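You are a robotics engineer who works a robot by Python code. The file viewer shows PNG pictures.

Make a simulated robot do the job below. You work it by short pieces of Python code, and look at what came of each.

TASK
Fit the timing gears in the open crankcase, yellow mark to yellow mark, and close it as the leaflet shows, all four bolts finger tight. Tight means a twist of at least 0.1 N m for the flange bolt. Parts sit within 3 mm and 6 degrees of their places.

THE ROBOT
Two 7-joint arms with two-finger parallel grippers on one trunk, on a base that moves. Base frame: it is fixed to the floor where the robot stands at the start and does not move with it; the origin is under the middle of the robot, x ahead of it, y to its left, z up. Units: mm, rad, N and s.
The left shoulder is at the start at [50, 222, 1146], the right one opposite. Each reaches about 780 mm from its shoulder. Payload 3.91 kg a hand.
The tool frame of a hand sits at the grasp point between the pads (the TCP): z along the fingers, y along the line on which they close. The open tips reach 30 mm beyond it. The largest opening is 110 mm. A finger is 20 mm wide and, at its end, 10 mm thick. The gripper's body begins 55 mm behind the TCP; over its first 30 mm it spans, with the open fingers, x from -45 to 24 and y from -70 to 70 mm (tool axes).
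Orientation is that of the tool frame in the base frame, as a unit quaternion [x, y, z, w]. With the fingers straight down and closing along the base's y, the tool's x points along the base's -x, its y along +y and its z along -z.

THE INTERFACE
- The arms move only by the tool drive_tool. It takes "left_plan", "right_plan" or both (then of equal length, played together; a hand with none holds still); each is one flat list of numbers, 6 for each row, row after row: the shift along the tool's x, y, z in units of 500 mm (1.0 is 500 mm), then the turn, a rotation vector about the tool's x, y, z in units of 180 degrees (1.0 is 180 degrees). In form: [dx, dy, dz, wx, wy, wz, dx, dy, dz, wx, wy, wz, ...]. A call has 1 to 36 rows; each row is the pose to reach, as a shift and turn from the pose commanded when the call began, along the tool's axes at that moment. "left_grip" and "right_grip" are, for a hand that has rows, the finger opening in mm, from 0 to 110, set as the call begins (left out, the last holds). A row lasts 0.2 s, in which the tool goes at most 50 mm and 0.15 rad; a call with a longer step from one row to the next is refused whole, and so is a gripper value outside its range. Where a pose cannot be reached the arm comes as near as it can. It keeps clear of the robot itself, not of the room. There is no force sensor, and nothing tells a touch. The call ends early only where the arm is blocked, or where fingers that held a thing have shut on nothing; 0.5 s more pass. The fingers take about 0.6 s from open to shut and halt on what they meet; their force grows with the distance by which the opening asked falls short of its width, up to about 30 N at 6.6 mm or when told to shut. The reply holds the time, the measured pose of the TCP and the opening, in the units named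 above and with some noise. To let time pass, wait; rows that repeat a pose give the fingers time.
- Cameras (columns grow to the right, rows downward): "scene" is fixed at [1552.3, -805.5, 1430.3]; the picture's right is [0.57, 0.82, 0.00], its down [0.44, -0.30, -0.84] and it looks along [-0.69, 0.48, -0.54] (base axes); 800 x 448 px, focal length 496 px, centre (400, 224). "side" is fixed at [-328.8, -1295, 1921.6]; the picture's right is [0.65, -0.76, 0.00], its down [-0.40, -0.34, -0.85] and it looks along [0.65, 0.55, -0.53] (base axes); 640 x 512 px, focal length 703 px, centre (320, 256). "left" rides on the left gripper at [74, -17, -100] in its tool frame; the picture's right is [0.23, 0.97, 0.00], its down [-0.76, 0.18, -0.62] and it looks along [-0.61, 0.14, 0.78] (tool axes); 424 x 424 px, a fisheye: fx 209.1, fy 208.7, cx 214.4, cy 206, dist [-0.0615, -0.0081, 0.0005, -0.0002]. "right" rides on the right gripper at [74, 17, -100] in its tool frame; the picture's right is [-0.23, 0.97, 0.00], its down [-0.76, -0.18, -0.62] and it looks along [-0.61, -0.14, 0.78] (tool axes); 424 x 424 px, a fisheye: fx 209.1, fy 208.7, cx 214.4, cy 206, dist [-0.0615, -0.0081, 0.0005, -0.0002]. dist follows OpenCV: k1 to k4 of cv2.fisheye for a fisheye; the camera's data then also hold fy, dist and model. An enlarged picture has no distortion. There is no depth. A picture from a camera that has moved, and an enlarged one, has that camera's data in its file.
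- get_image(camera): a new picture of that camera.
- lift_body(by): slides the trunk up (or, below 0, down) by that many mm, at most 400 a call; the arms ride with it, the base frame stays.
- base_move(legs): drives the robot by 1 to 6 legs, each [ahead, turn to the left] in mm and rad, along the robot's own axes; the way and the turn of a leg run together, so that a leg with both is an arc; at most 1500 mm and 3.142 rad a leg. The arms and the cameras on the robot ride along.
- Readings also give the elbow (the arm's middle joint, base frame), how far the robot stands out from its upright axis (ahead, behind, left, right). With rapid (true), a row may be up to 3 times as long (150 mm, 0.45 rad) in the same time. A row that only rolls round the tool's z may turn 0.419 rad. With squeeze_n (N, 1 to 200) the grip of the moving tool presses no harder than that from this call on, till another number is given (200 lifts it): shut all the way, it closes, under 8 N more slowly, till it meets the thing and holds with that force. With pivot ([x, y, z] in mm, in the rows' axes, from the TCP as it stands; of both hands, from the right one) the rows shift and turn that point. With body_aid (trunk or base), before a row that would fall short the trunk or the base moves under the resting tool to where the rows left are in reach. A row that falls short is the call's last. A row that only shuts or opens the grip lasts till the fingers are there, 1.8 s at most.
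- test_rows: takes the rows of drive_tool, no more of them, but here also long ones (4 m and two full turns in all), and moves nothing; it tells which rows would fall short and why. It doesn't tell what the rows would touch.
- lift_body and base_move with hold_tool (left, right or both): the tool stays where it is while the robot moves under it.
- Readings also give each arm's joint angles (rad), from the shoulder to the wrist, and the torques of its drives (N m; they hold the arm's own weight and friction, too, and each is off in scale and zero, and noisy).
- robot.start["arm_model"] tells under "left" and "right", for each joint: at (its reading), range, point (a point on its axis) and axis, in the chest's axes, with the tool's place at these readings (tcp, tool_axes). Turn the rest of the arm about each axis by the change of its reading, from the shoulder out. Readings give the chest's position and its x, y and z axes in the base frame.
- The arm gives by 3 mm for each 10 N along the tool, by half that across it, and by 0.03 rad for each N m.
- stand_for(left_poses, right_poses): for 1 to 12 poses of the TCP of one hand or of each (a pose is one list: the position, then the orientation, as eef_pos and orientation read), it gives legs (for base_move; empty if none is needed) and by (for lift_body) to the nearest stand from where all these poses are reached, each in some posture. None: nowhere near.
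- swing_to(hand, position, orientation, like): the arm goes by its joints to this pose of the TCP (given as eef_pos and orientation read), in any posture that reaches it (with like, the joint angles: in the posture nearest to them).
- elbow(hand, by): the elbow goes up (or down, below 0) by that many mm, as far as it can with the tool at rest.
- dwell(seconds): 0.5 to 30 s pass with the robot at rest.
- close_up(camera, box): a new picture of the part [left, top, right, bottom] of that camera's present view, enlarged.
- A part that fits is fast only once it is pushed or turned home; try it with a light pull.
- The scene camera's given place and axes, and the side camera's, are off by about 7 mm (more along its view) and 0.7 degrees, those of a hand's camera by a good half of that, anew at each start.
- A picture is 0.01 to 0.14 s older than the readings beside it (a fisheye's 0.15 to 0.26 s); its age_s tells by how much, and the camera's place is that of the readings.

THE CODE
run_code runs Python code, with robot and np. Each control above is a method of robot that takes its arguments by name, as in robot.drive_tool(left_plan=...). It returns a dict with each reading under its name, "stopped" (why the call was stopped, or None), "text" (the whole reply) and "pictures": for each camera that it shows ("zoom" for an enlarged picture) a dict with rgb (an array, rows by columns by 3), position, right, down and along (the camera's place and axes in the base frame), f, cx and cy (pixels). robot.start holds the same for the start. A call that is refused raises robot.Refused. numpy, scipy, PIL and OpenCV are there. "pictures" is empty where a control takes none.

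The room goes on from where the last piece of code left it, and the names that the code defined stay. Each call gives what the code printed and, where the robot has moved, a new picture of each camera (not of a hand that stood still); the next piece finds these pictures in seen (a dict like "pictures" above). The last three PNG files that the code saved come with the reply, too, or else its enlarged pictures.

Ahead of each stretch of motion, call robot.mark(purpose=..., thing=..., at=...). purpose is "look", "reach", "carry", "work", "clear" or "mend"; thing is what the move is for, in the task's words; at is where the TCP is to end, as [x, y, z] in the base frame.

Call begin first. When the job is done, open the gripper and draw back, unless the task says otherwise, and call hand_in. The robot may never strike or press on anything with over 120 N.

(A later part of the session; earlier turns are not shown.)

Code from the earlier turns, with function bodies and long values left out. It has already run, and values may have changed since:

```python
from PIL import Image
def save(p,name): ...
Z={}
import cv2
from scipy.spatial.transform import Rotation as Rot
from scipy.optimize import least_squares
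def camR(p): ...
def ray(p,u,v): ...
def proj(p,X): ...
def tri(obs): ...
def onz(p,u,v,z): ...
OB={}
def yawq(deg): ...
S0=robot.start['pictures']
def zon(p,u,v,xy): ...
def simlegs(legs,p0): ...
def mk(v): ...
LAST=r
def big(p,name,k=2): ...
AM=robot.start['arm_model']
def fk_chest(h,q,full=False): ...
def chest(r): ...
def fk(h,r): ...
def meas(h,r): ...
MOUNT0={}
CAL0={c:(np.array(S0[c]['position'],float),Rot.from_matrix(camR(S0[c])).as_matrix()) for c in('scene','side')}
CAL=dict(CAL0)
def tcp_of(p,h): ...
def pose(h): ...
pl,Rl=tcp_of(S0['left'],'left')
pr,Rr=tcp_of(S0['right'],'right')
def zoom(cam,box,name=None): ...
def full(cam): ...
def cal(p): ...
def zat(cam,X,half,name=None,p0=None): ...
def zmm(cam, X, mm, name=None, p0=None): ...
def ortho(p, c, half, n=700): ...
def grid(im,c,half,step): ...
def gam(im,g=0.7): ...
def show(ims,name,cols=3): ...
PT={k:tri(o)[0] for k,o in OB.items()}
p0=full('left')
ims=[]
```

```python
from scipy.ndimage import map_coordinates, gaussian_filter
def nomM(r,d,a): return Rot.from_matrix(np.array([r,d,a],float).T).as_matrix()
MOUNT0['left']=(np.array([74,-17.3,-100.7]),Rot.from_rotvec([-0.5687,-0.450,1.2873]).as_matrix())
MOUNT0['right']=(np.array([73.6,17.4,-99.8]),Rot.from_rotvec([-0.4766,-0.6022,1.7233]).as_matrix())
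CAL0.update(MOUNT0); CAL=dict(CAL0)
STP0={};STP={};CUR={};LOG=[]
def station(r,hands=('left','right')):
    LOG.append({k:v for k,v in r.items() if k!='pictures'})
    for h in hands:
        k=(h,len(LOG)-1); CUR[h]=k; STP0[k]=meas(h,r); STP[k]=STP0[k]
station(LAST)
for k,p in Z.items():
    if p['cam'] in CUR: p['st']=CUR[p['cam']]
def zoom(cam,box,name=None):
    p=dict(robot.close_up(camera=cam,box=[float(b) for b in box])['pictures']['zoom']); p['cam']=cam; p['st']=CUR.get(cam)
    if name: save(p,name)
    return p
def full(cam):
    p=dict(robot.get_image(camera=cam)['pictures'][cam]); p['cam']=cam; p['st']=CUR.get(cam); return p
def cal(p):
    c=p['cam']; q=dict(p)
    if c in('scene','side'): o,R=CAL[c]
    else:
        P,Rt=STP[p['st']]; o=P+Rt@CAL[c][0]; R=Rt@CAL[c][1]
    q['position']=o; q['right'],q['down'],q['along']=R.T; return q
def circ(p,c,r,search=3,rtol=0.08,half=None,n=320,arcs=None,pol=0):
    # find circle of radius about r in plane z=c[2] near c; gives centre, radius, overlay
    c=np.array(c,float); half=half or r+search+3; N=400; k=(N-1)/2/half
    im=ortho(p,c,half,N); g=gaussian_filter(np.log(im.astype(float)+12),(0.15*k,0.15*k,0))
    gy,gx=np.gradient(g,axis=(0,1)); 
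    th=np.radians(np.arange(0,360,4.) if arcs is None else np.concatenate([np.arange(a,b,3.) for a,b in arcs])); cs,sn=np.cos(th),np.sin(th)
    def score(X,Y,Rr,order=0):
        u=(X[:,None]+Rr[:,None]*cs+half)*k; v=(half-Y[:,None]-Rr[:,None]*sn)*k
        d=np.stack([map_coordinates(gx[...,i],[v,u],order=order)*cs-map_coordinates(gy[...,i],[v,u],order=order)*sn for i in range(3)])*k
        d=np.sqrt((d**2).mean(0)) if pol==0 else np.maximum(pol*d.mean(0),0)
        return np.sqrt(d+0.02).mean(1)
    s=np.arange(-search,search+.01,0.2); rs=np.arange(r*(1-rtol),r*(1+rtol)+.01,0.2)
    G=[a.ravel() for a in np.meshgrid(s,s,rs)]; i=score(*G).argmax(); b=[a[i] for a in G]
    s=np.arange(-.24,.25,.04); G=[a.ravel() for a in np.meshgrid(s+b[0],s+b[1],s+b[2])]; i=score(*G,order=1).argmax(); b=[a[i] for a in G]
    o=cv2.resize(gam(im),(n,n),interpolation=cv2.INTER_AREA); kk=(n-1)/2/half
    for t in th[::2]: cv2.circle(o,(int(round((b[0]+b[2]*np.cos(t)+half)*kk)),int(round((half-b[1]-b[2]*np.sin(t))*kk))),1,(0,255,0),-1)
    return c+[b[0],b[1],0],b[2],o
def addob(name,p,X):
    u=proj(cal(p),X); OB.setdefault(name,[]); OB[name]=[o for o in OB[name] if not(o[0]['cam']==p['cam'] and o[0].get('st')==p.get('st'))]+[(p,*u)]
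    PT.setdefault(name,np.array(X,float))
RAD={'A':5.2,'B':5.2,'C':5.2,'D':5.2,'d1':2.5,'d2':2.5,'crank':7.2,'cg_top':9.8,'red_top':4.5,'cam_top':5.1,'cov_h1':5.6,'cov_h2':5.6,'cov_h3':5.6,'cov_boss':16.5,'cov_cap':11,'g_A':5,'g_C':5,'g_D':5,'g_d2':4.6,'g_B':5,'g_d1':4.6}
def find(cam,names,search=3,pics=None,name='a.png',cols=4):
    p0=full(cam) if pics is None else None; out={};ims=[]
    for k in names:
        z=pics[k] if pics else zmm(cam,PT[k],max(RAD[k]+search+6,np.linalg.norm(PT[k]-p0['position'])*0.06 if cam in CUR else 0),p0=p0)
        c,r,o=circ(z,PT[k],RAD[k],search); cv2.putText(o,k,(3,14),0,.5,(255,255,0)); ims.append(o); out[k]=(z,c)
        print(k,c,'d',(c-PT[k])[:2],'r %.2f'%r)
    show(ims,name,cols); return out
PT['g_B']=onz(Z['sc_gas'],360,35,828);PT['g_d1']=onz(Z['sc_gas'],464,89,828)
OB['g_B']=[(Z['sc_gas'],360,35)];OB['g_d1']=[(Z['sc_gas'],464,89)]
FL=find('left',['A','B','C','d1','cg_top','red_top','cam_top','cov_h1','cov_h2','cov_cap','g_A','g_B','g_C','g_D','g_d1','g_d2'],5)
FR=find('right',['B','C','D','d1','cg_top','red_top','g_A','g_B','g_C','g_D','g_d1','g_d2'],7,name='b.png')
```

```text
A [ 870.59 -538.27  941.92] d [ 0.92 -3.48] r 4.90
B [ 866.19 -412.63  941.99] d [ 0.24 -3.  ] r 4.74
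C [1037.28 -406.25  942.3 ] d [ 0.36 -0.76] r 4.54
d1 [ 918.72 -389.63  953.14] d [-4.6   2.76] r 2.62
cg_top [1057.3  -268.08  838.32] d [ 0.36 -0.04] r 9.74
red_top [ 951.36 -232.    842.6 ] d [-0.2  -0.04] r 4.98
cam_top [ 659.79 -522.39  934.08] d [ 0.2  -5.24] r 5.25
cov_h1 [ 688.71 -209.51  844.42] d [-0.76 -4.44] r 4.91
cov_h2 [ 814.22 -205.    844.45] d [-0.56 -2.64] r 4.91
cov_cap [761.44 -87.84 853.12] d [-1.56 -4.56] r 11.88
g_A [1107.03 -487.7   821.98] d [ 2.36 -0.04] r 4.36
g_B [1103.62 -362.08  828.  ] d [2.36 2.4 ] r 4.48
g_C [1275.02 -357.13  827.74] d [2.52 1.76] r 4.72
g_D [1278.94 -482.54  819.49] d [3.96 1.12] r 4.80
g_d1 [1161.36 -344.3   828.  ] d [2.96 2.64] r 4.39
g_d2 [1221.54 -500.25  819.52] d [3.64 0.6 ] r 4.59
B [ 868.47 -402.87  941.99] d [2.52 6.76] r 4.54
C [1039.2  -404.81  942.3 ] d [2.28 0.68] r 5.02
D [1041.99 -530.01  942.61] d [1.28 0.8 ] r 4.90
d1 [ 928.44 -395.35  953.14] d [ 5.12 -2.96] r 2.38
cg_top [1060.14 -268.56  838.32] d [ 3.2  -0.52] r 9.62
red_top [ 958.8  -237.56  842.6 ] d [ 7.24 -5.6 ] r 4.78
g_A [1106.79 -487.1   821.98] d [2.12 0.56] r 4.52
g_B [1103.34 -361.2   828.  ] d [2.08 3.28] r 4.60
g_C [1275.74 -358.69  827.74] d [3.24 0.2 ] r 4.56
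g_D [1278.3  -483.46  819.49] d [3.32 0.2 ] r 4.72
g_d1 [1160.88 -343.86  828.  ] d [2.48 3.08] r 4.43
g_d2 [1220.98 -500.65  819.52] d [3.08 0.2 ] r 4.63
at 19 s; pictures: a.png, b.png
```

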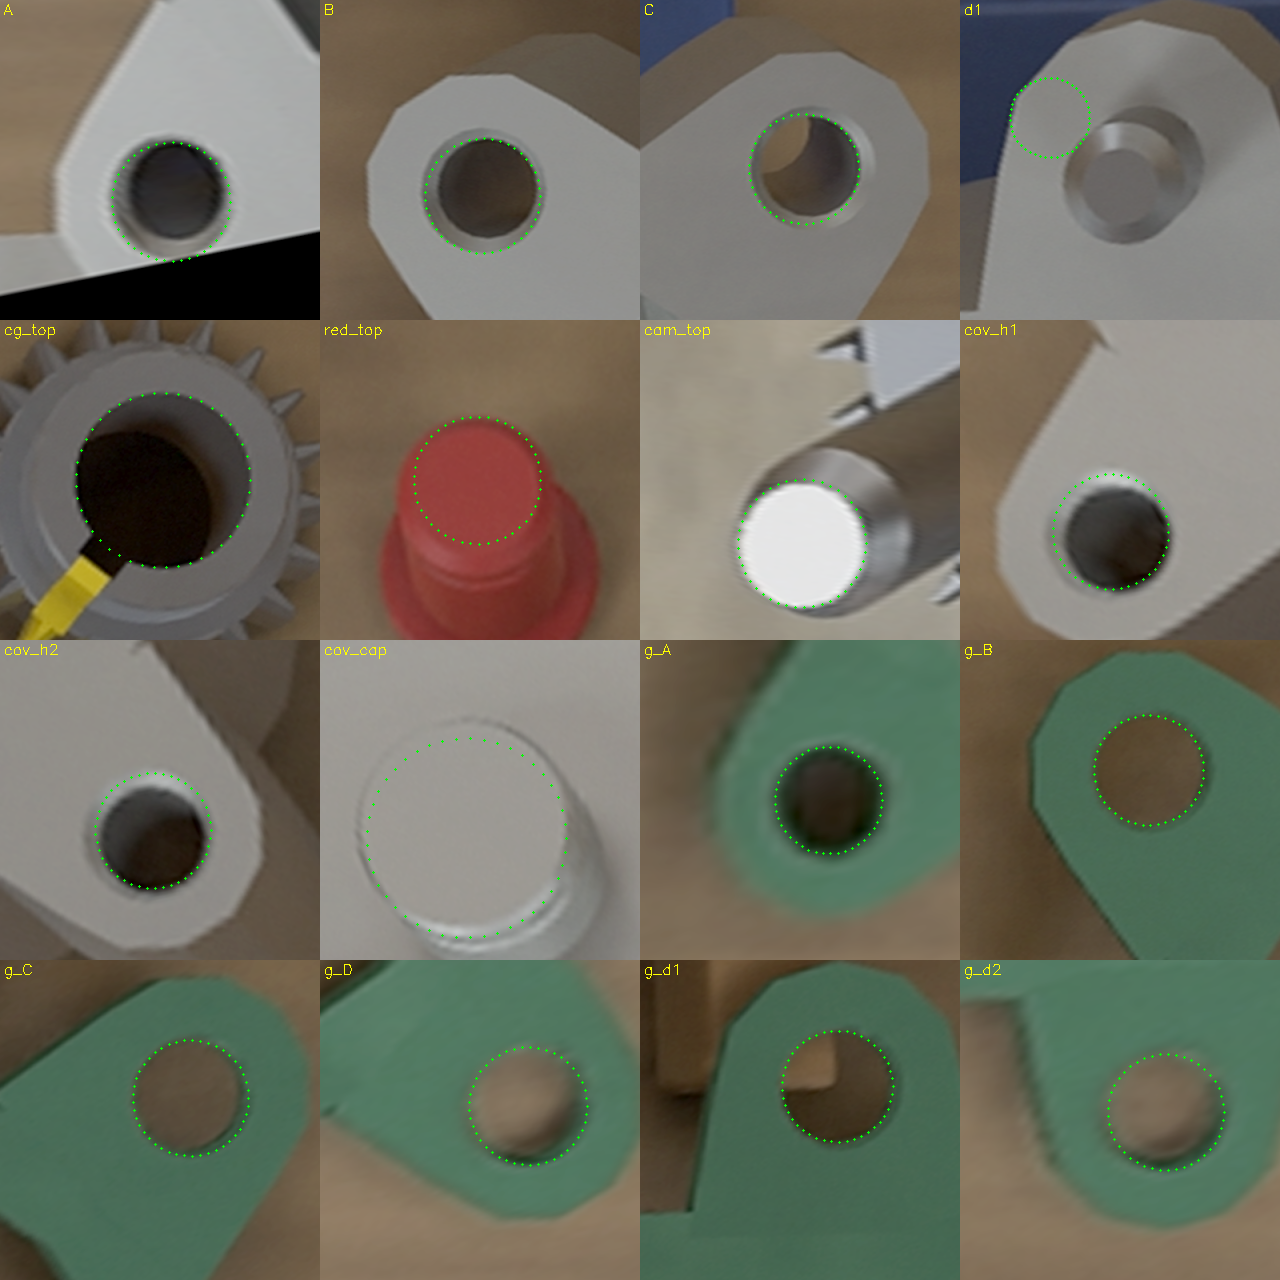

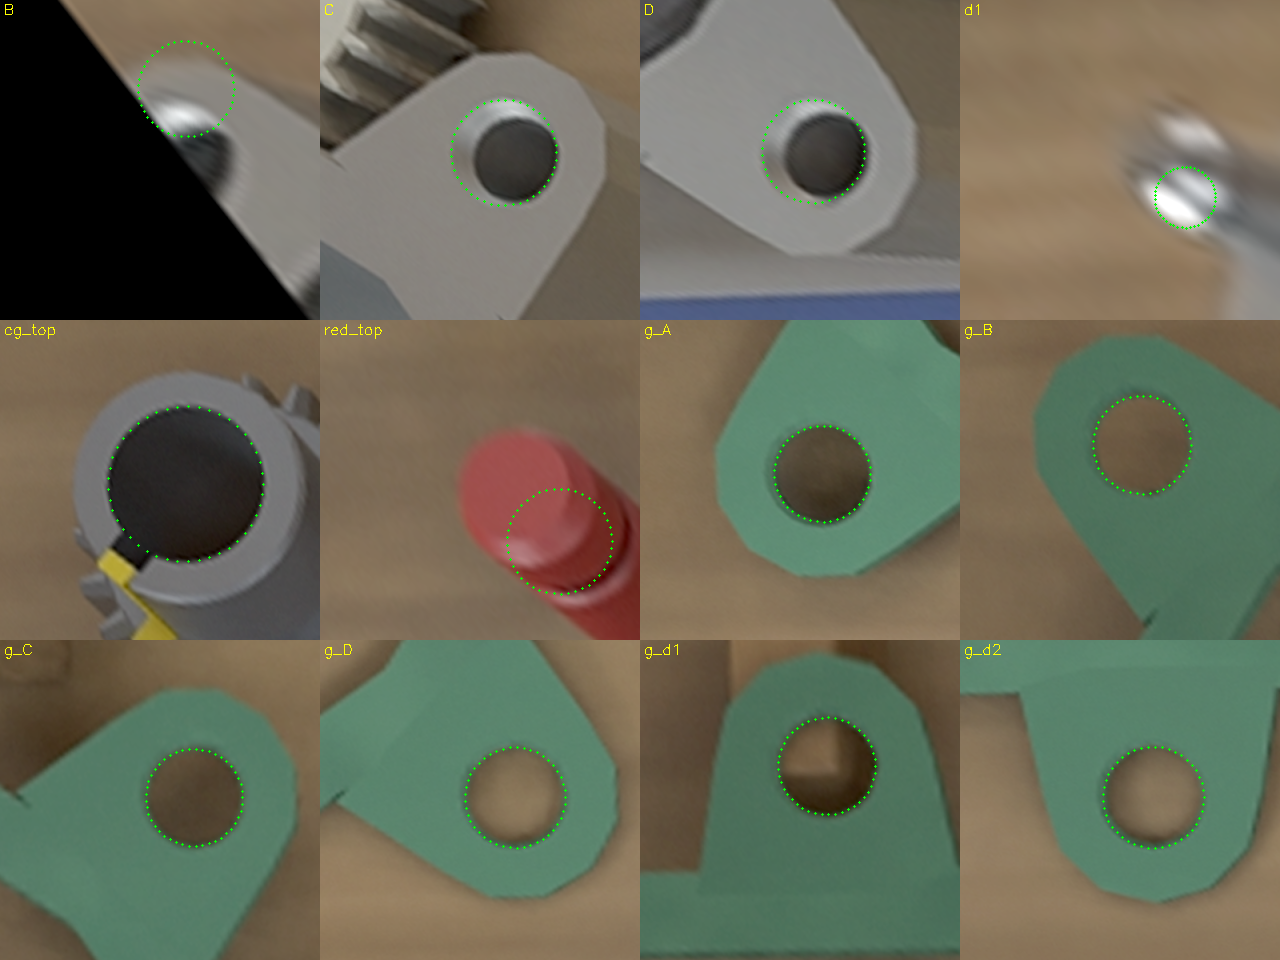

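```python
def mcirc(p,c,rings,search=3,half=None,n=320):
    # rings: (r,dz[,arcs]) about one upright axis; gives the axis' place near c
    c=np.array(c,float); rm=max(g[0] for g in rings); half=half or rm+search+3; N=440; k=(N-1)/2/half
    im=ortho(p,c,half,N); g=gaussian_filter(np.log(im.astype(float)+12),(0.15*k,0.15*k,0)); gy,gx=np.gradient(g,axis=(0,1))
    o=cal(p)['position']; Q=[];Nn=[]
    for g in rings:
        th=np.radians(np.concatenate([np.arange(a,b,5.) for a,b in (g[2] if len(g)>2 else [(0,360)])]))
        X=c+np.c_[g[0]*np.cos(th),g[0]*np.sin(th),0*th+g[1]]; X=o+(X-o)*((c[2]-o[2])/(X[:,2]-o[2]))[:,None]
        Q.append((X-c)[:,:2]); Nn.append(np.c_[np.cos(th),np.sin(th)])
    Q=np.vstack(Q);Nn=np.vstack(Nn)
    def score(X,Y,S,order=0):
        u=(X[:,None]+S[:,None]*Nn[:,0]+Q[:,0]+half)*k; v=(half-Y[:,None]-S[:,None]*Nn[:,1]-Q[:,1])*k
        d=np.stack([map_coordinates(gx[...,i],[v,u],order=order)*Nn[:,0]-map_coordinates(gy[...,i],[v,u],order=order)*Nn[:,1] for i in range(3)])*k
        return np.sqrt(np.sqrt((d**2).mean(0))+0.02).mean(1)
    s=np.arange(-search,search+.01,0.2); G=[a.ravel() for a in np.meshgrid(s,s,[-.15,0,.15])]; i=score(*G).argmax(); b=[a[i] for a in G]
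    s=np.arange(-.2,.21,.04); G=[a.ravel() for a in np.meshgrid(s+b[0],s+b[1],s*.6+b[2])]; i=score(*G,order=1).argmax(); b=[a[i] for a in G]
    o=cv2.resize(gam(im),(n,n),interpolation=cv2.INTER_AREA); kk=(n-1)/2/half
    for q in (Q+b[2]*Nn+b[:2])[::2]: cv2.circle(o,(int(round((q[0]+half)*kk)),int(round((half-q[1])*kk))),1,(0,255,0),-1)
    return c+[b[0],b[1],0],b[2],o
hole=[(5.25,0),(4.1,-1.15)]; chole=[(5.6,0),(4.4,-1.2)]; dow=[(2.5,0),(4,-1.5)]
RING={'A':hole,'B':hole,'C':hole,'D':hole,'d1':dow,'d2':dow,'crank':[(7.2,0),(9.5,-2.3)],'cg_top':[(9.75,0),(14.2,0)],'red_top':[(4.6,0),(6,-1.4)],'cam_top':[(5.1,0),(7,-1.9)],'cov_boss':[(16.5,0),(9.9,0)],'cov_cap':[(12,0),(13,-1)]}
for k in('cov_h1','cov_h2','cov_h3','cov_h4'): RING[k]=chole
for k in('g_A','g_B','g_C','g_D','g_d1','g_d2'): RING[k]=[(4.6,0)]
def find(cam,names,search=3,pics=None,name='a.png',cols=5,n=250):
    p0=full(cam) if pics is None else None; out={};ims=[]
    for k in names:
        z=pics[k] if pics else zmm(cam,PT[k],max(max(g[0] for g in RING[k])+search+6,np.linalg.norm(PT[k]-p0['position'])*0.07 if cam in CUR else 0),p0=p0)
        c,r,o=mcirc(z,PT[k],RING[k],search,n=n); cv2.putText(o,k,(3,14),0,.5,(255,255,0)); ims.append(o); out[k]=(z,c)
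        print(k,c,'d',(c-PT[k])[:2],'dr %.2f'%r)
    show(ims,name,cols); return out
def accept(F,skip=()):
    for k,(z,c) in F.items():
        if k not in skip: addob(k,z,c)
FL=find('left',list(FL),6,pics={k:v[0] for k,v in FL.items()},cols=6,n=200)
FR=find('right',[k for k in FR if k not in('B','d1')],5,pics={k:v[0] for k,v in FR.items()},name='b.png',n=200)
```

```text
A [ 870.59 -538.07  941.92] d [ 0.92 -3.28] dr -0.17
B [ 866.23 -412.19  941.99] d [ 0.28 -2.56] dr -0.05
C [1038.04 -406.21  942.3 ] d [ 1.12 -0.72] dr -0.02
d1 [ 923.36 -394.15  953.14] d [ 0.04 -1.76] dr 0.00
cg_top [1057.26 -268.04  838.32] d [0.32 0.  ] dr -0.05
red_top [ 951.24 -232.88  842.6 ] d [-0.32 -0.92] dr 0.27
cam_top [ 659.87 -522.51  934.08] d [ 0.28 -5.36] dr 0.02
cov_h1 [ 688.43 -209.67  844.42] d [-1.04 -4.6 ] dr -0.10
cov_h2 [ 813.66 -205.28  844.45] d [-1.12 -2.92] dr -0.08
cov_cap [760.96 -86.04 853.12] d [-2.04 -2.76] dr 0.17
g_A [1107.07 -487.66  821.98] d [2.4 0. ] dr -0.27
g_B [1103.62 -362.08  828.  ] d [2.36 2.4 ] dr -0.10
g_C [1275.06 -357.13  827.74] d [2.56 1.76] dr 0.15
g_D [1278.94 -482.58  819.49] d [3.96 1.08] dr 0.17
g_d1 [1161.36 -344.3   828.  ] d [2.96 2.64] dr -0.20
g_d2 [1221.54 -500.25  819.52] d [3.64 0.6 ] dr -0.02
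C [1039.12 -404.81  942.3 ] d [2.2  0.68] dr -0.13
D [1041.99 -530.25  942.61] d [1.28 0.56] dr -0.17
cg_top [1060.14 -268.56  838.32] d [ 3.2  -0.52] dr -0.15
red_top [ 954.64 -232.44  842.6 ] d [ 3.08 -0.48] dr 0.27
g_A [1106.79 -487.1   821.98] d [2.12 0.56] dr -0.08
g_B [1103.34 -361.24  828.  ] d [2.08 3.24] dr -0.02
g_C [1275.74 -358.69  827.74] d [3.24 0.2 ] dr -0.05
g_D [1278.3  -483.46  819.49] d [3.32 0.2 ] dr 0.10
g_d1 [1160.88 -343.86  828.  ] d [2.48 3.08] dr -0.20
g_d2 [1220.98 -500.65  819.52] d [3.08 0.2 ] dr 0.02
at 19 s; pictures: a.png, b.png
```

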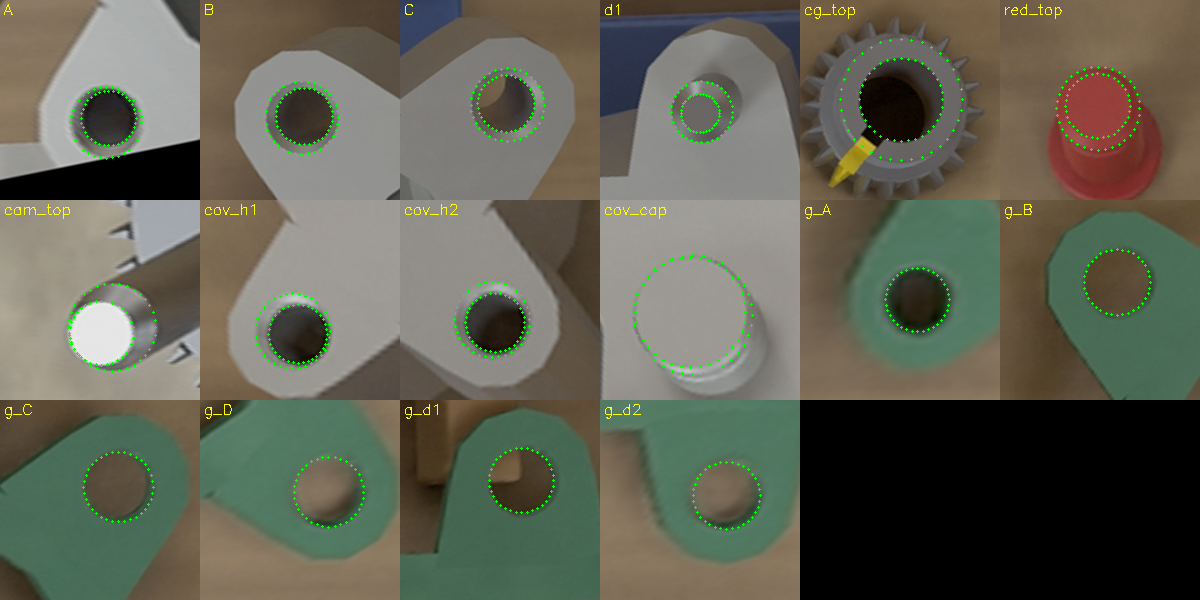

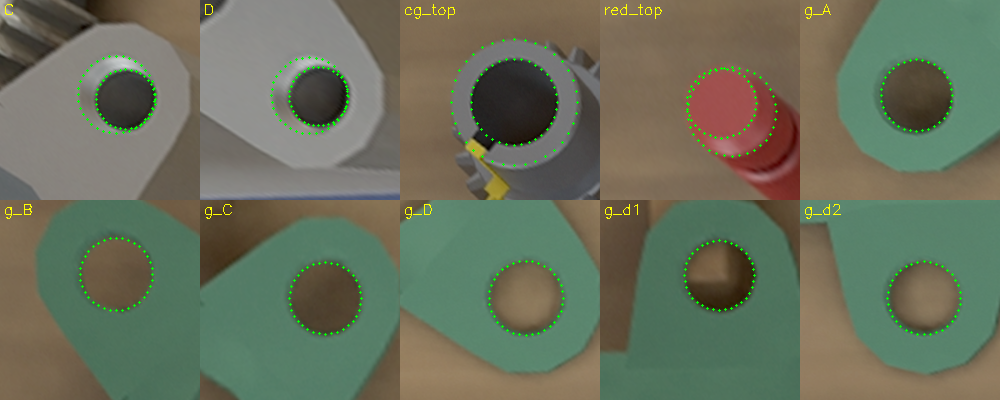

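```python
accept(FL); accept(FR)
for k in('tab1','rack_end','blk_bot'): OB.pop(k,None)
for h in('left','right'):
    p,R=fk_chest(h,AM[h]['at']); STP0[(h,-1)]=(p+[0,0,1146],R); STP[(h,-1)]=STP0[(h,-1)]
TOB=[]  # picture,u,v,station,point in tool frame,sigma
for h,s,a,b in(('left',-1,(411,41),(415,303)),('left',1,(354,20),(229,255)),('right',-1,(298,82),(424,308)),('right',1,(200,98),(201,362))):
    z=Z[f'{h}_f{s}']
    for (u,v),x in((a,10),(b,-10)): TOB.append((z,(u+.5)/1.5-.5,(v+.5)/1.5-.5,z['st'],np.array([x,s*55.8,30]),0.4))
for pic,u,v,h,X,sg in(('si_L',212,361,'left',(10,55.8,30),1),('si_L',253,344,'left',(-10,55.8,30),1),('sc_hands',610,236,'left',(0,-60,30),2),('sc_hands',716,215,'left',(0,60,30),2),('sc_hands',92,323,'right',(0,-60,30),2),('sc_hands',222,298,'right',(0,60,30),2)):
    TOB.append((Z[pic],u,v,(h,-1),np.array(X,float),sg))
SAMEZ=[['A','B','C','D'],['d1','d2'],['cov_h1','cov_h2','cov_h3'],['b1','b2','b3','b4']]; SAMEXY=[]
def cray(p,u,v):
    o,d=ray(p,u,v); d=np.linalg.solve(camR(p),d); return d/np.linalg.norm(d)
def BA(sp=0.9,sr=0.003,verbose=True):
    names=[k for k in OB if len(OB[k])>1 or any(k in g for g in SAMEZ+SAMEXY)]
    sts=sorted({o[0]['st'] for k in names for o in OB[k] if o[0].get('st')}|{t[3] for t in TOB})
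    cams=list(CAL0); ob=[(names.index(k),o[0]['cam'],o[0].get('st'),cray(*o)) for k in names for o in OB[k]]
    tob=[(t[0]['cam'],t[0].get('st'),cray(*t[:3]),t[3],t[4],t[5]) for t in TOB]
    def unpack(x):
        y=x[:6*(4+len(sts))].reshape(-1,6); Rs=Rot.from_rotvec(y[:,3:]/300).as_matrix()
        C={c:(CAL0[c][0]+y[i,:3],Rs[i]@CAL0[c][1]) for i,c in enumerate(cams)}
        S={s:(STP0[s][0]+y[4+i,:3],Rs[4+i]@STP0[s][1]) for i,s in enumerate(sts)}
        return y,C,S,x[y.size:].reshape(-1,3)
    def res(x,raw=False):
        y,C,S,X=unpack(x); out=[];rr=[]
        W={(c,None):C[c] for c in('scene','side')}; W.update({(s[0],s):(S[s][0]+S[s][1]@C[s[0]][0],S[s][1]@C[s[0]][1]) for s in sts})
        for i,c,s,d in ob:
            o,R=W[(c,s)]; v=(X[i]-o)@R; L=np.sqrt(v@v); e=v-d*L; out.append(e/(0.1+0.0003*min(L,1000))); rr.append((names[i],c,s,np.sqrt(e@e)))
        for c,s,d,s2,P,sg in tob:
            o,R=W[(c,s)]; v=(S[s2][0]+S[s2][1]@P-o)@R; e=v-d*np.sqrt(v@v); out.append(e/sg); rr.append(('tool',c,s2,np.sqrt(e@e)))
        if raw: return rr
        for i,c in enumerate(cams): out.append(y[i]/([7]*3+[.009*300]*3 if c in('scene','side') else [3]*3+[.006*300]*3))
        out.append((y[4:]/([sp]*3+[sr*300]*3)).ravel())
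        for g in SAMEZ:
            z=X[[names.index(k) for k in g if k in names],2]; out.append((z-z.mean())/0.1)
        for g in SAMEXY:
            z=X[[names.index(k) for k in g if k in names],:2]; out.append((z-z.mean(0)).ravel()/0.05)
        return np.concatenate(out)
    x0=np.r_[np.zeros(6*(4+len(sts))),np.concatenate([PT[k] for k in names])]
    s=least_squares(res,x0,loss='soft_l1',f_scale=2); y,C,S,X=unpack(s.x)
    CAL.update(C); STP.update(S)
    for k,v in zip(names,X): PT[k]=v.copy()
    rr=res(s.x,True); print('cost',round(s.cost,1),'n',len(rr),'worst',[(a,b,c,round(d,2)) for a,b,c,d in sorted(rr,key=lambda t:-t[3])[:6]])
    if verbose:
        for i,c in enumerate(cams+sts): print(c,y[i,:3],np.degrees(y[i,3:]/300))
BA()
for k in PT: print(k,PT[k])
```

```text
cost 14.9 n 90 worst [('tool', 'scene', ('left', -1), np.float64(1.62)), ('tool', 'scene', ('right', -1), np.float64(0.9)), ('tool', 'scene', ('left', -1), np.float64(0.79)), ('g_A', 'side', None, np.float64(0.68)), ('cov_cap', 'side', None, np.float64(0.4)), ('g_C', 'scene', None, np.float64(0.39))]
scene [4.27 2.48 0.99] [0.28 0.26 0.12]
side [ 6.79 -0.19 -6.97] [-0.19 -0.23  0.33]
left [-4.08 -0.32 -0.27] [-0.15 -0.03  0.24]
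right [-1.67  1.97  0.35] [-0.11 -0.28 -0.15]
('left', -1) [-0.09  0.29 -0.4 ] [0. 0. 0.]
('left', 0) [-0.02 -0.53  0.23] [-0.04  0.06 -0.06]
('right', -1) [ 0.09  0.15 -0.07] [ 0. -0. -0.]
('right', 0) [-0.15  0.03  0.33] [0.05 0.01 0.04]
A [ 869.3  -533.12  944.18]
B [ 865.53 -407.84  944.18]
C [1036.66 -402.73  944.16]
D [1040.48 -527.96  944.19]
d1 [ 922.63 -390.18  955.02]
d2 [ 983.56 -545.62  955.01]
crank [ 969.17 -486.55 1023.99]
cg_top [1056.31 -265.27  840.26]
red_top [ 950.85 -229.75  845.01]
cam_top [ 659.33 -516.67  937.  ]
cam_mark [ 651.86 -479.86  891.55]
cov_boss [ 730.2  -133.89  868.08]
cov_cap [762.13 -82.49 856.03]
cov_h1 [ 689.   -204.96  847.46]
cov_h2 [ 814.05 -201.46  847.44]
cov_h3 [683.83 -33.94 847.47]
b1 [ 611.62 -258.43  877.67]
b2 [ 651.54 -257.1   877.67]
b3 [ 691.76 -255.97  877.66]
b4 [ 731.68 -254.47  877.66]
g_C [1272.46 -355.04  829.34]
g_D [1275.51 -479.86  821.23]
g_d2 [1218.4  -497.21  821.3 ]
g_A [1104.64 -484.23  823.94]
tab1 [ 575.55 -613.38  813.67]
rack_end [1258.63 -342.38  829.01]
blk_bot [ 753.22 -243.64  846.7 ]
g_B [1101.28 -359.14  831.86]
g_d1 [1158.53 -341.76  831.98]
at 19 s; pictures: none, as the robot has not moved
```

```python
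RD=np.diag([-1.,1,-1])
def Rt(psi,tau=0,rho=0): return Rot.from_euler('z',psi,degrees=True).as_matrix()@RD@Rot.from_euler('XY',[rho,tau],degrees=True).as_matrix()
def eul(R,near=0):
    a=Rot.from_matrix(R@RD).as_euler('ZXY',degrees=True); psi=a[0]+360*np.round((near-a[0])/360); return np.array([psi,a[2],-a[1]])
assert np.allclose(eul(Rt(40,20,5)),[40,20,5])
CMD={h:STP[CUR[h]] for h in CUR}; PSI={'left':88.,'right':88.}
def now(h,off=(0,0,0)):
    p,R=CMD[h]; return np.r_[p+R@np.array(off,float),eul(R,PSI[h])]
def path(h,keys,off=(0,0,0),blend=40,wmax=0.135,acc=14,start=None):
    # keys: ([x,y,z,psi,tau,rho], mm per row) for the tool point off; smooth rows of TCP poses
    off=np.array(off,float); K=[now(h,off) if start is None else np.array(start,float)]+[np.r_[k[0],np.zeros(6-len(k[0]))] for k in keys]; V=[k[1] for k in keys]
    D=[K[0]];VV=[V[0]]
    def line(a,b,v):
        for t in np.linspace(0,1,41)[1:]: D.append(a+(b-a)*t);VV.append(v)
    for i in range(1,len(K)):
        if i==len(K)-1: line(D[-1],K[i],V[i-1]); break
        l0=np.linalg.norm((K[i]-K[i-1])[:3])+1e-6;l1=np.linalg.norm((K[i+1]-K[i])[:3])+1e-6
        bl=keys[i-1][2] if len(keys[i-1])>2 else blend
        a=K[i]+(K[i-1]-K[i])*min(.5,bl/l0);b=K[i]+(K[i+1]-K[i])*min(.5,bl/l1); line(D[-1],a,V[i-1])
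        for t in np.linspace(0,1,31)[1:]: D.append((1-t)**2*a+2*t*(1-t)*K[i]+t*t*b);VV.append(V[i-1]*(1-t)+V[i]*t)
    D=np.array(D);VV=np.array(VV); Rs=np.array([Rt(*d[3:]) for d in D]); P=D[:,:3]-Rs@off
    dp=np.linalg.norm(np.diff(P,axis=0),axis=1); dr=(Rot.from_matrix(Rs[:-1]).inv()*Rot.from_matrix(Rs[1:])).magnitude()
    ds=np.maximum(np.maximum(dp,dr*200*0.135/wmax),1e-9); vm=ds/np.maximum(np.maximum(dp/VV[1:],dr/wmax),1e-11)
    v=np.r_[0,np.minimum(vm[:-1],vm[1:]),0]
    for i in range(1,len(v)): v[i]=min(v[i],np.sqrt(v[i-1]**2+2*acc*ds[i-1]))
    for i in range(len(v)-2,-1,-1): v[i]=min(v[i],np.sqrt(v[i+1]**2+2*acc*ds[i]))
    T=np.r_[0,np.cumsum(2*ds/(v[:-1]+v[1:]))]; n=max(1,int(np.ceil(T[-1]))); ts=np.linspace(0,T[-1],n+1)[1:]
    E=np.stack([np.interp(ts,T,D[:,j]) for j in range(6)],1)
    return [(e[:3]-Rt(*e[3:])@off,Rt(*e[3:])) for e in E]
def rows(h,poses):
    p0,R0=CMD[h]; return [float(v) for p,R in poses for v in np.r_[R0.T@(p-p0)/500,Rot.from_matrix(R0.T@R).as_rotvec()/np.pi]]
def test(h,poses):
    if len(poses)>36: poses=[poses[int(i)] for i in np.linspace(0,len(poses)-1,36)]
    return robot.test_rows(**{h+'_plan':rows(h,poses)})['text']
def go(plans,grip=None,quiet=False,**kw):
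    global LAST
    n=max(len(v) for v in plans.values()); plans={h:list(v)+[v[-1]]*(n-len(v)) for h,v in plans.items()}
    for i in range(0,n,36):
        a={h+'_plan':rows(h,v[i:i+36]) for h,v in plans.items()}
        if grip and i==0: a.update({h+'_grip':float(g) for h,g in grip.items()})
        r=robot.drive_tool(**a,**kw); LAST=r; station(r,tuple(plans))
        for h,v in plans.items():
            for q in v[i:i+36]: PSI[h]=eul(q[1],PSI[h])[0]
            CMD[h]=v[i:i+36][-1]; LOG[-1]['cmd_'+h]=CMD[h]
        extra=[l for l in r['text'].split('\n') if not l.startswith(('t:','left_','right_','trunk tr','robot x','stands out','chest'))]
        if r['stopped'] or extra: print('STOPPED' if r['stopped'] else 'NOTE',r['stopped'],extra)
        if r['stopped']: break
    if not quiet:
        for h in plans: rep(h)
    return r
def rep(h):
    r=LAST; p,R=meas(h,r); f,F=fk(h,r); c,C=CMD[h]
    print(h,'t',r['t'],'cmd',now(h),'\n  meas-cmd',p-c,np.degrees(Rot.from_matrix(R@C.T).as_rotvec()),'fk-cmd',f-c,np.degrees(Rot.from_matrix(F@C.T).as_rotvec()),'w',r[h+'_gripper_width'],'\n  q',r[h+'_joint angles'],'tq',r[h+'_joint torques'],'elbow',r[h+'_elbow'],'chest',r['chest position'])
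def mark(purpose,thing,poses): robot.mark(purpose=purpose,thing=thing,at=[float(v) for v in poses[-1][0]])
def dirv(a): return np.array([np.cos(np.radians(a)),np.sin(np.radians(a)),0])
def ang(v): return float(np.degrees(np.arctan2(v[1],v[0])))
def overlay(p,pts,k=1,col=(0,255,0),im=None):
    if im is None: im=cv2.resize(gam(p['rgb']),None,fx=k,fy=k,interpolation=cv2.INTER_CUBIC)
    for u in np.atleast_2d(proj(cal(p),pts)):
        if np.all(np.abs(u)<1e4): cv2.circle(im,(int(round((u[0]+.5)*k-.5)),int(round((u[1]+.5)*k-.5))),1,col,-1)
    return im
def ring(c,r,dz=0,n=48): return np.array([np.array(c)+r*dirv(a)+[0,0,dz] for a in np.linspace(0,360,n,endpoint=False)])
c=PT['cg_top']
im=overlay(Z['sc_sm'],np.vstack([ring(c,14.2),ring(c,14.2,-10),ring(c,17.5,-10),ring(c,22,-20)]),3)
Image.fromarray(im[720:1260,1000:1650]).save('a.png')
z=FL['cg_top'][0]; show([grid(gam(ortho(z,c,26,600)),c,26,10)],'b.png')
TAU=32; OFFcg=np.array([-10,0,30.])+Rt(0,TAU).T@np.array([-4,0,8.5]); print(OFFcg)
pl=path('right',[(np.r_[c+[0,0,75],0,TAU],42),(np.r_[c+[0,0,35],0,TAU],25)],OFFcg); print(len(pl),test('right',pl))
k=PT['crank']
pl2=path('right',[(np.r_[c,0,TAU],42),(np.r_[c+[0,0,70],0,TAU],42),([1025,-370,1030,-45,TAU],42),(np.r_[k+[0,0,45],-84,TAU],42),(np.r_[k+[0,0,-88],-84,TAU],42)],OFFcg,blend=5); print(len(pl2),test('right',pl2))
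```

```text
[-2.1   0.   24.91]
16 right hand would fall short: row 10, 11, 12, 13, 14, 15, 16 (row 10: joint 1, 2 at its end (1 is at the shoulder); short by 29.0 mm and 0.122 rad; another posture of the arm reaches the last pose; with body_aid the robot looks for a place from which the rows are in reach)
31 right hand would fall short: row 9, 10, 11, 12, 13, 14, 15, 16, 17, 18, 19, 20, 21, 22, 23, 24, 25, 26, 27, 28, 29, 30, 31 (row 9: joint 1, 2 at its end (1 is at the shoulder); short by 31.0 mm and 0.105 rad; another posture of the arm reaches the last pose; with body_aid the robot looks for a place from which the rows are in reach)
at 19 s; pictures: scene, side, a.png, b.png
```

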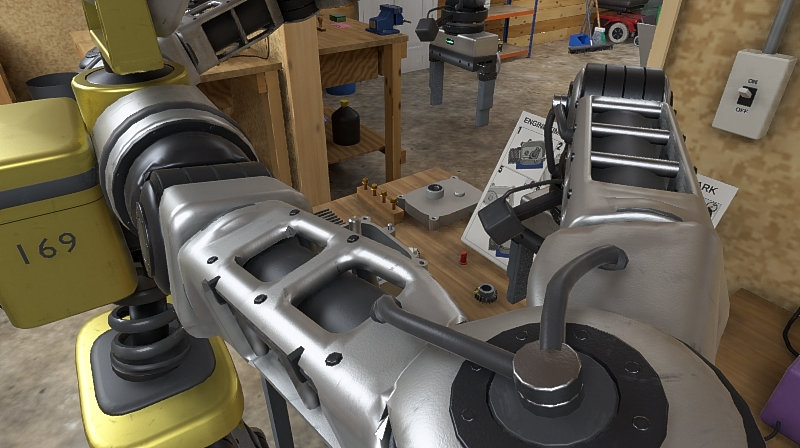

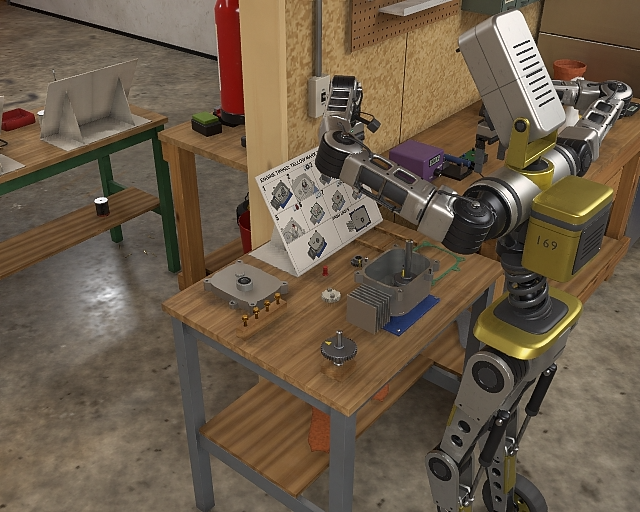

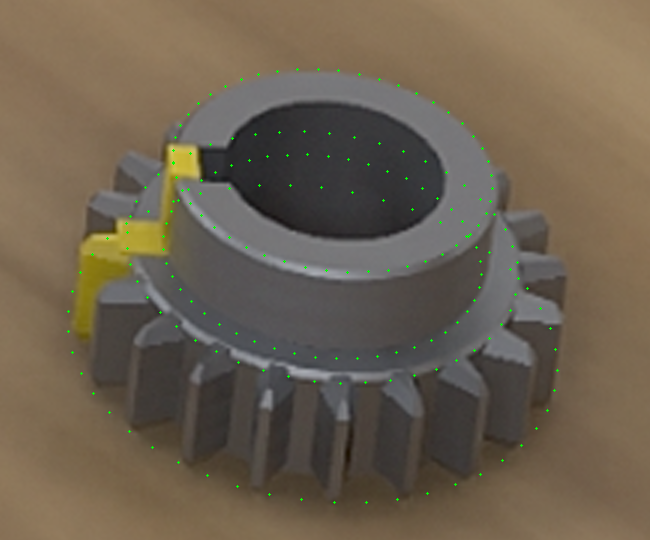

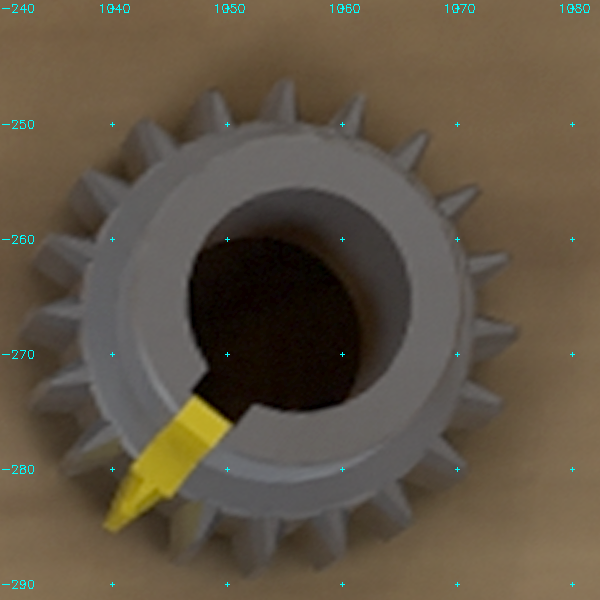

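```python
def ik(h,p,R,q0,ez=None,wq=0.02):
    c,C=chest(LAST); pl=C.T@(p-c); Rl=C.T@R; rg=np.array(AM[h]['range']); q0=np.clip(q0,rg[:,0]+.021,rg[:,1]-.021)
    def f(q):
        a,A,pts=fk_chest(h,q,True); o=[a-pl,300*Rot.from_matrix(A@Rl.T).as_rotvec(),wq*(q-q0)]
        if ez is not None: o.append([0.01*(pts[3][2]+c[2]-ez)])
        return np.concatenate(o)
    s=least_squares(f,q0,bounds=(rg[:,0]+.02,rg[:,1]-.02)); return s.x,np.linalg.norm(s.fun[:6])
def arm(h,q):
    c,C=chest(LAST); a,A,pts=fk_chest(h,q,True); return c+C@a,C@A,[c+C@x for x in pts]
OFFcg=np.array([-10,0,30.])+Rt(0,TAU).T@np.array([-4,0,8.3])
R1=Rt(0,TAU); p1=PT['cg_top']+[0,0,75]-R1@OFFcg
q0=np.array(LAST['right_joint angles'])
for ez in(1080,1130,1180):
    q,e=ik('right',p1,R1,np.array([1.2,.4,1.5,1.0,-1.5,1.7,-.3]),ez); print(ez,q,e)
    for t in np.linspace(0,1,7):
        a,A,pts=arm('right',q0+(q-q0)*t); print('   tcp',a,eul(A),'elbow',pts[3],'wrist',pts[5])
```

```text
1080 [ 0.96  0.36 -0.97  1.25 -1.77  1.35 -0.96] 5.27797367283454e-06
   tcp [1360.72 -483.32 1121.  ] [88.11  0.08  0.11] elbow [1520.71 -722.58 1294.27] wrist [1360.42 -483.04 1311.  ]
   tcp [1383.86 -450.3  1087.29] [ 62.25   1.35 -12.7 ] elbow [1527.09 -730.91 1225.28] wrist [1422.96 -465.82 1272.58]
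   tcp [1378.33 -412.54 1039.1 ] [ 38.68  12.28 -20.39] elbow [1516.17 -713.49 1158.1 ] wrist [1450.34 -437.82 1213.09]
   tcp [1336.18 -368.51  990.06] [ 19.64  25.74 -19.38] elbow [1488.54 -673.56 1103.62] wrist [1433.02 -394.31 1151.48]
   tcp [1260.79 -324.1   953.87] [  8.34  34.5  -12.44] elbow [1445.91 -618.65 1070.27] wrist [1372.19 -341.9  1106.76]
   tcp [1165.43 -288.21  937.  ] [ 3.12 36.36 -4.64] elbow [1390.92 -559.06 1062.45] wrist [1278.6  -294.47 1089.49]
   tcp [1067.73 -265.27  937.7 ] [ 0. 32.  0.] elbow [1326.96 -505.84 1079.73] wrist [1168.42 -265.31 1098.82]
1130 [ 1.17  0.45 -1.36  1.25 -1.48  1.13 -0.95] 6.176094905721035e-06
   tcp [1360.72 -483.32 1121.  ] [88.11  0.08  0.11] elbow [1520.71 -722.58 1294.27] wrist [1360.42 -483.04 1311.  ]
   tcp [1374.28 -452.52 1083.41] [ 61.73   3.65 -14.57] elbow [1527.17 -730.67 1228.91] wrist [1422.07 -464.47 1266.91]
   tcp [1356.81 -413.66 1035.63] [ 37.59  17.28 -22.28] elbow [1517.86 -710.24 1166.21] wrist [1443.52 -433.77 1203.49]
   tcp [1304.46 -368.92  990.93] [ 19.03  32.01 -19.88] elbow [1493.33 -665.48 1118.52] wrist [1417.56 -387.92 1142.41]
   tcp [1225.98 -326.67  959.37] [  9.11  39.92 -11.64] elbow [1455.17 -605.62 1094.91] wrist [1351.03 -336.44 1102.08]
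   tcp [1140.16 -293.42  942.47] [ 4.41 39.44 -3.49] elbow [1405.86 -542.7  1099.26] wrist [1261.2  -293.07 1088.93]
   tcp [1067.73 -265.27  937.7 ] [-0. 32.  0.] elbow [1348.46 -488.89 1129.69] wrist [1168.42 -265.31 1098.82]
1180 [ 1.38  0.45 -1.73  1.25 -1.18  0.93 -1.  ] 8.500291665814196e-06
   tcp [1360.72 -483.32 1121.  ] [88.11  0.08  0.11] elbow [1520.71 -722.58 1294.27] wrist [1360.42 -483.04 1311.  ]
   tcp [1363.07 -455.03 1079.18] [ 61.55   6.2  -17.07] elbow [1527.16 -730.35 1228.7 ] wrist [1421.63 -463.42 1259.73]
   tcp [1330.9  -415.43 1032.32] [ 36.74  23.27 -25.02] elbow [1517.59 -705.48 1167.4 ] wrist [1435.25 -429.73 1190.46]
   tcp [1265.6  -371.4   992.53] [ 18.83  39.75 -20.9 ] elbow [1492.73 -654.07 1125.43] wrist [1397.43 -381.57 1128.97]
   tcp [1182.97 -333.57  964.7 ] [ 10.69  46.62 -10.87] elbow [1454.58 -588.51 1112.84] wrist [1323.25 -332.18 1092.83]
   tcp [1109.01 -303.25  945.76] [ 6.41 43.19 -2.01] elbow [1406.   -523.96 1132.41] wrist [1238.81 -293.59 1084.18]
   tcp [1067.73 -265.27  937.7 ] [-0. 32.  0.] elbow [1350.31 -474.45 1179.66] wrist [1168.42 -265.31 1098.82]
at 19 s; pictures: none, as the robot has not moved
```

```python
def swing(h,p,R,q):
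    global LAST
    r=robot.swing_to(hand=h,position=[float(v) for v in p],orientation=[float(v) for v in Rot.from_matrix(R).as_quat()],like=[float(v) for v in q])
    LAST=r; station(r,(h,)); CMD[h]=(np.array(p),np.array(R)); PSI[h]=eul(R,PSI[h])[0]; LOG[-1]['cmd_'+h]=CMD[h]; print(r['stopped'],r['text'].split('\n')[-1]); rep(h)
mark('reach','crankshaft timing gear',[(p1,R1)])
swing('right',p1,R1,q)
F=find('right',['cg_top','red_top','g_B','g_d1'],4,n=320)
```

```text
None chest axes: [[0.0319, 0.9995, 0.0], [-0.9995, 0.0319, -0.0001], [-0.0001, 0.0, 1.0]]
right t 23.3 cmd [1067.73 -265.27  937.7     0.     32.     -0.  ] 
  meas-cmd [-0.53  0.07 -0.4 ] [0.06 0.16 0.22] fk-cmd [-0.36 -0.12  1.26] [0.18 0.19 0.09] w 110.0 
  q [1.358, 0.456, -1.686, 1.241, -1.206, 0.953, -1.005] tq [13.74, -0.07, 4.98, -0.29, 0.26, -0.34, -0.12] elbow [1351.4, -474.7, 1174.9] chest [1004.3, -785.8, 1236.0]
cg_top [1055.87 -265.91  840.26] d [-0.44 -0.64] dr -0.05
red_top [ 950.25 -230.39  845.01] d [-0.6  -0.64] dr 0.27
g_B [1101.2  -359.62  831.86] d [-0.08 -0.48] dr -0.27
g_d1 [1154.81 -341.44  831.98] d [-3.72  0.32] dr 0.05
at 23 s; pictures: scene, right, side, a.png
```

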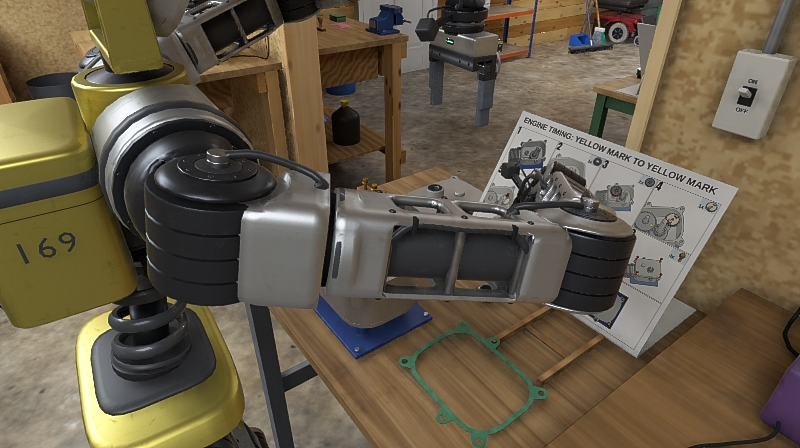

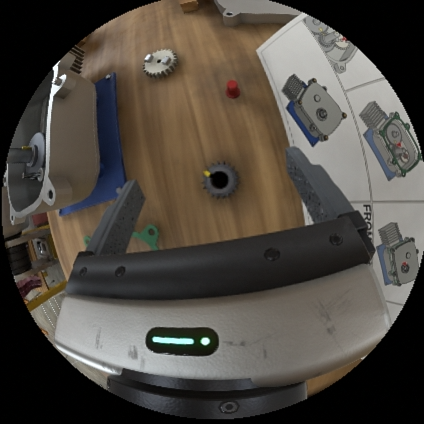

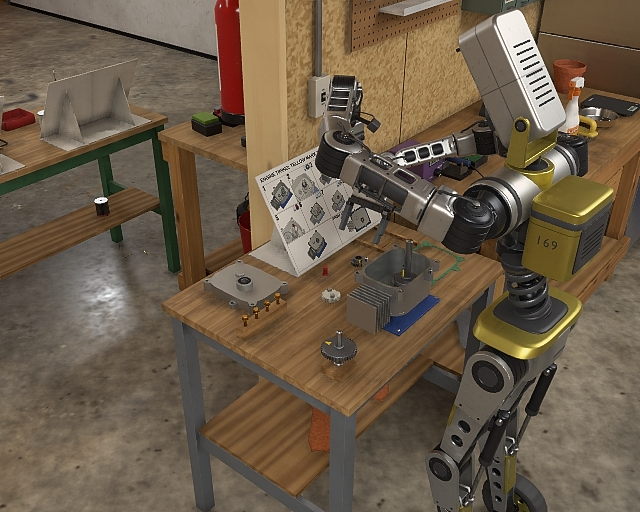

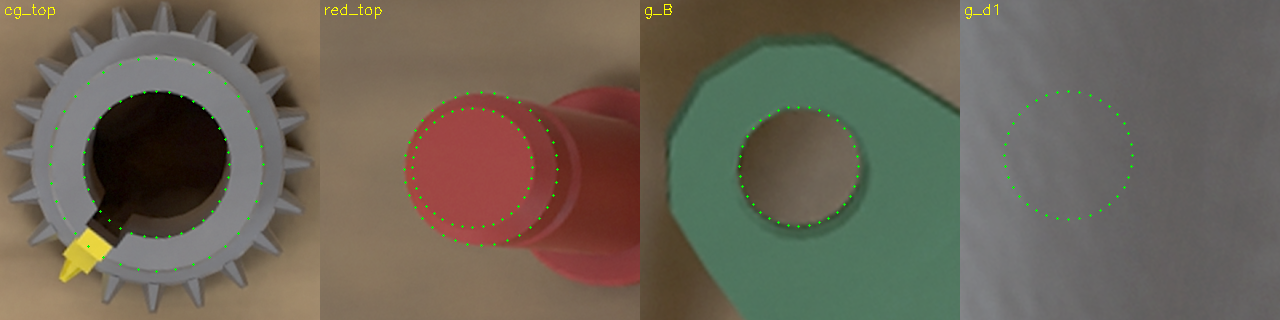

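```python
accept(F,skip=['g_d1'])
RING['red_top']=[(4.9,0),(6.2,-1.3)]
PT['gov']=np.array([878,-308,829.]); RING['gov']=[(3.4,0)]
F=find('right',['B','C','d1','gov'],4,n=300); accept(F)
F=find('left',['gov'],4,n=300,name='b.png'); accept(F)
BA(); print(PT['gov'],PT['cg_top'])
g=PT['gov']; Z['R_gov']=zmm('right',g,32); Z['L_gov']=zmm('left',g,36); Z['R_red']=zmm('right',PT['red_top']-[0,0,12],24)
im1=overlay(Z['R_gov'],np.vstack([ring(g,21.5),ring(g,26,-9)]),1.5); 
c=PT['red_top']; im2=overlay(Z['R_red'],np.vstack([ring(c,6.2,-22.5),ring(c,8.5,-25),ring(c,8.5,-22.5)]),1.5)
show([im1,im2],'c.png')
```

```text
B [ 866.49 -407.92  944.18] d [ 0.96 -0.08] dr -0.20
C [1036.06 -403.69  944.16] d [-0.6  -0.96] dr -0.10
d1 [ 922.75 -390.82  955.02] d [ 0.12 -0.64] dr 0.10
gov [ 875.04 -308.44  829.  ] d [-2.96 -0.44] dr 0.15
gov [ 881.44 -304.32  829.  ] d [3.44 3.68] dr -0.05
cost 17.6 n 98 worst [('tool', 'scene', ('left', -1), np.float64(1.39)), ('tool', 'scene', ('right', -1), np.float64(0.79)), ('tool', 'scene', ('left', -1), np.float64(0.73)), ('g_A', 'side', None, np.float64(0.7)), ('cov_cap', 'side', None, np.float64(0.42)), ('C', 'scene', None, np.float64(0.39))]
scene [3.74 2.34 0.95] [0.28 0.26 0.11]
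side [ 7.32 -0.17 -6.76] [-0.19 -0.21  0.33]
left [-4.01 -0.33 -0.29] [-0.15 -0.05  0.24]
right [-1.93  2.38  0.3 ] [-0.01 -0.19 -0.07]
('left', -1) [-0.03  0.2  -0.32] [0. 0. 0.]
('left', 0) [-0.14 -0.8   0.27] [-0.04  0.07 -0.06]
('right', -1) [ 0.06  0.12 -0.03] [ 0. -0. -0.]
('right', 0) [-0.42 -0.15  0.52] [0.13 0.1  0.12]
('right', 1) [ 0.36  0.54 -0.34] [-0.14  0.09 -0.05]
[ 883.22 -305.38  839.46] [1056.03 -265.58  840.54]
at 23 s; pictures: a.png, b.png, c.png
```

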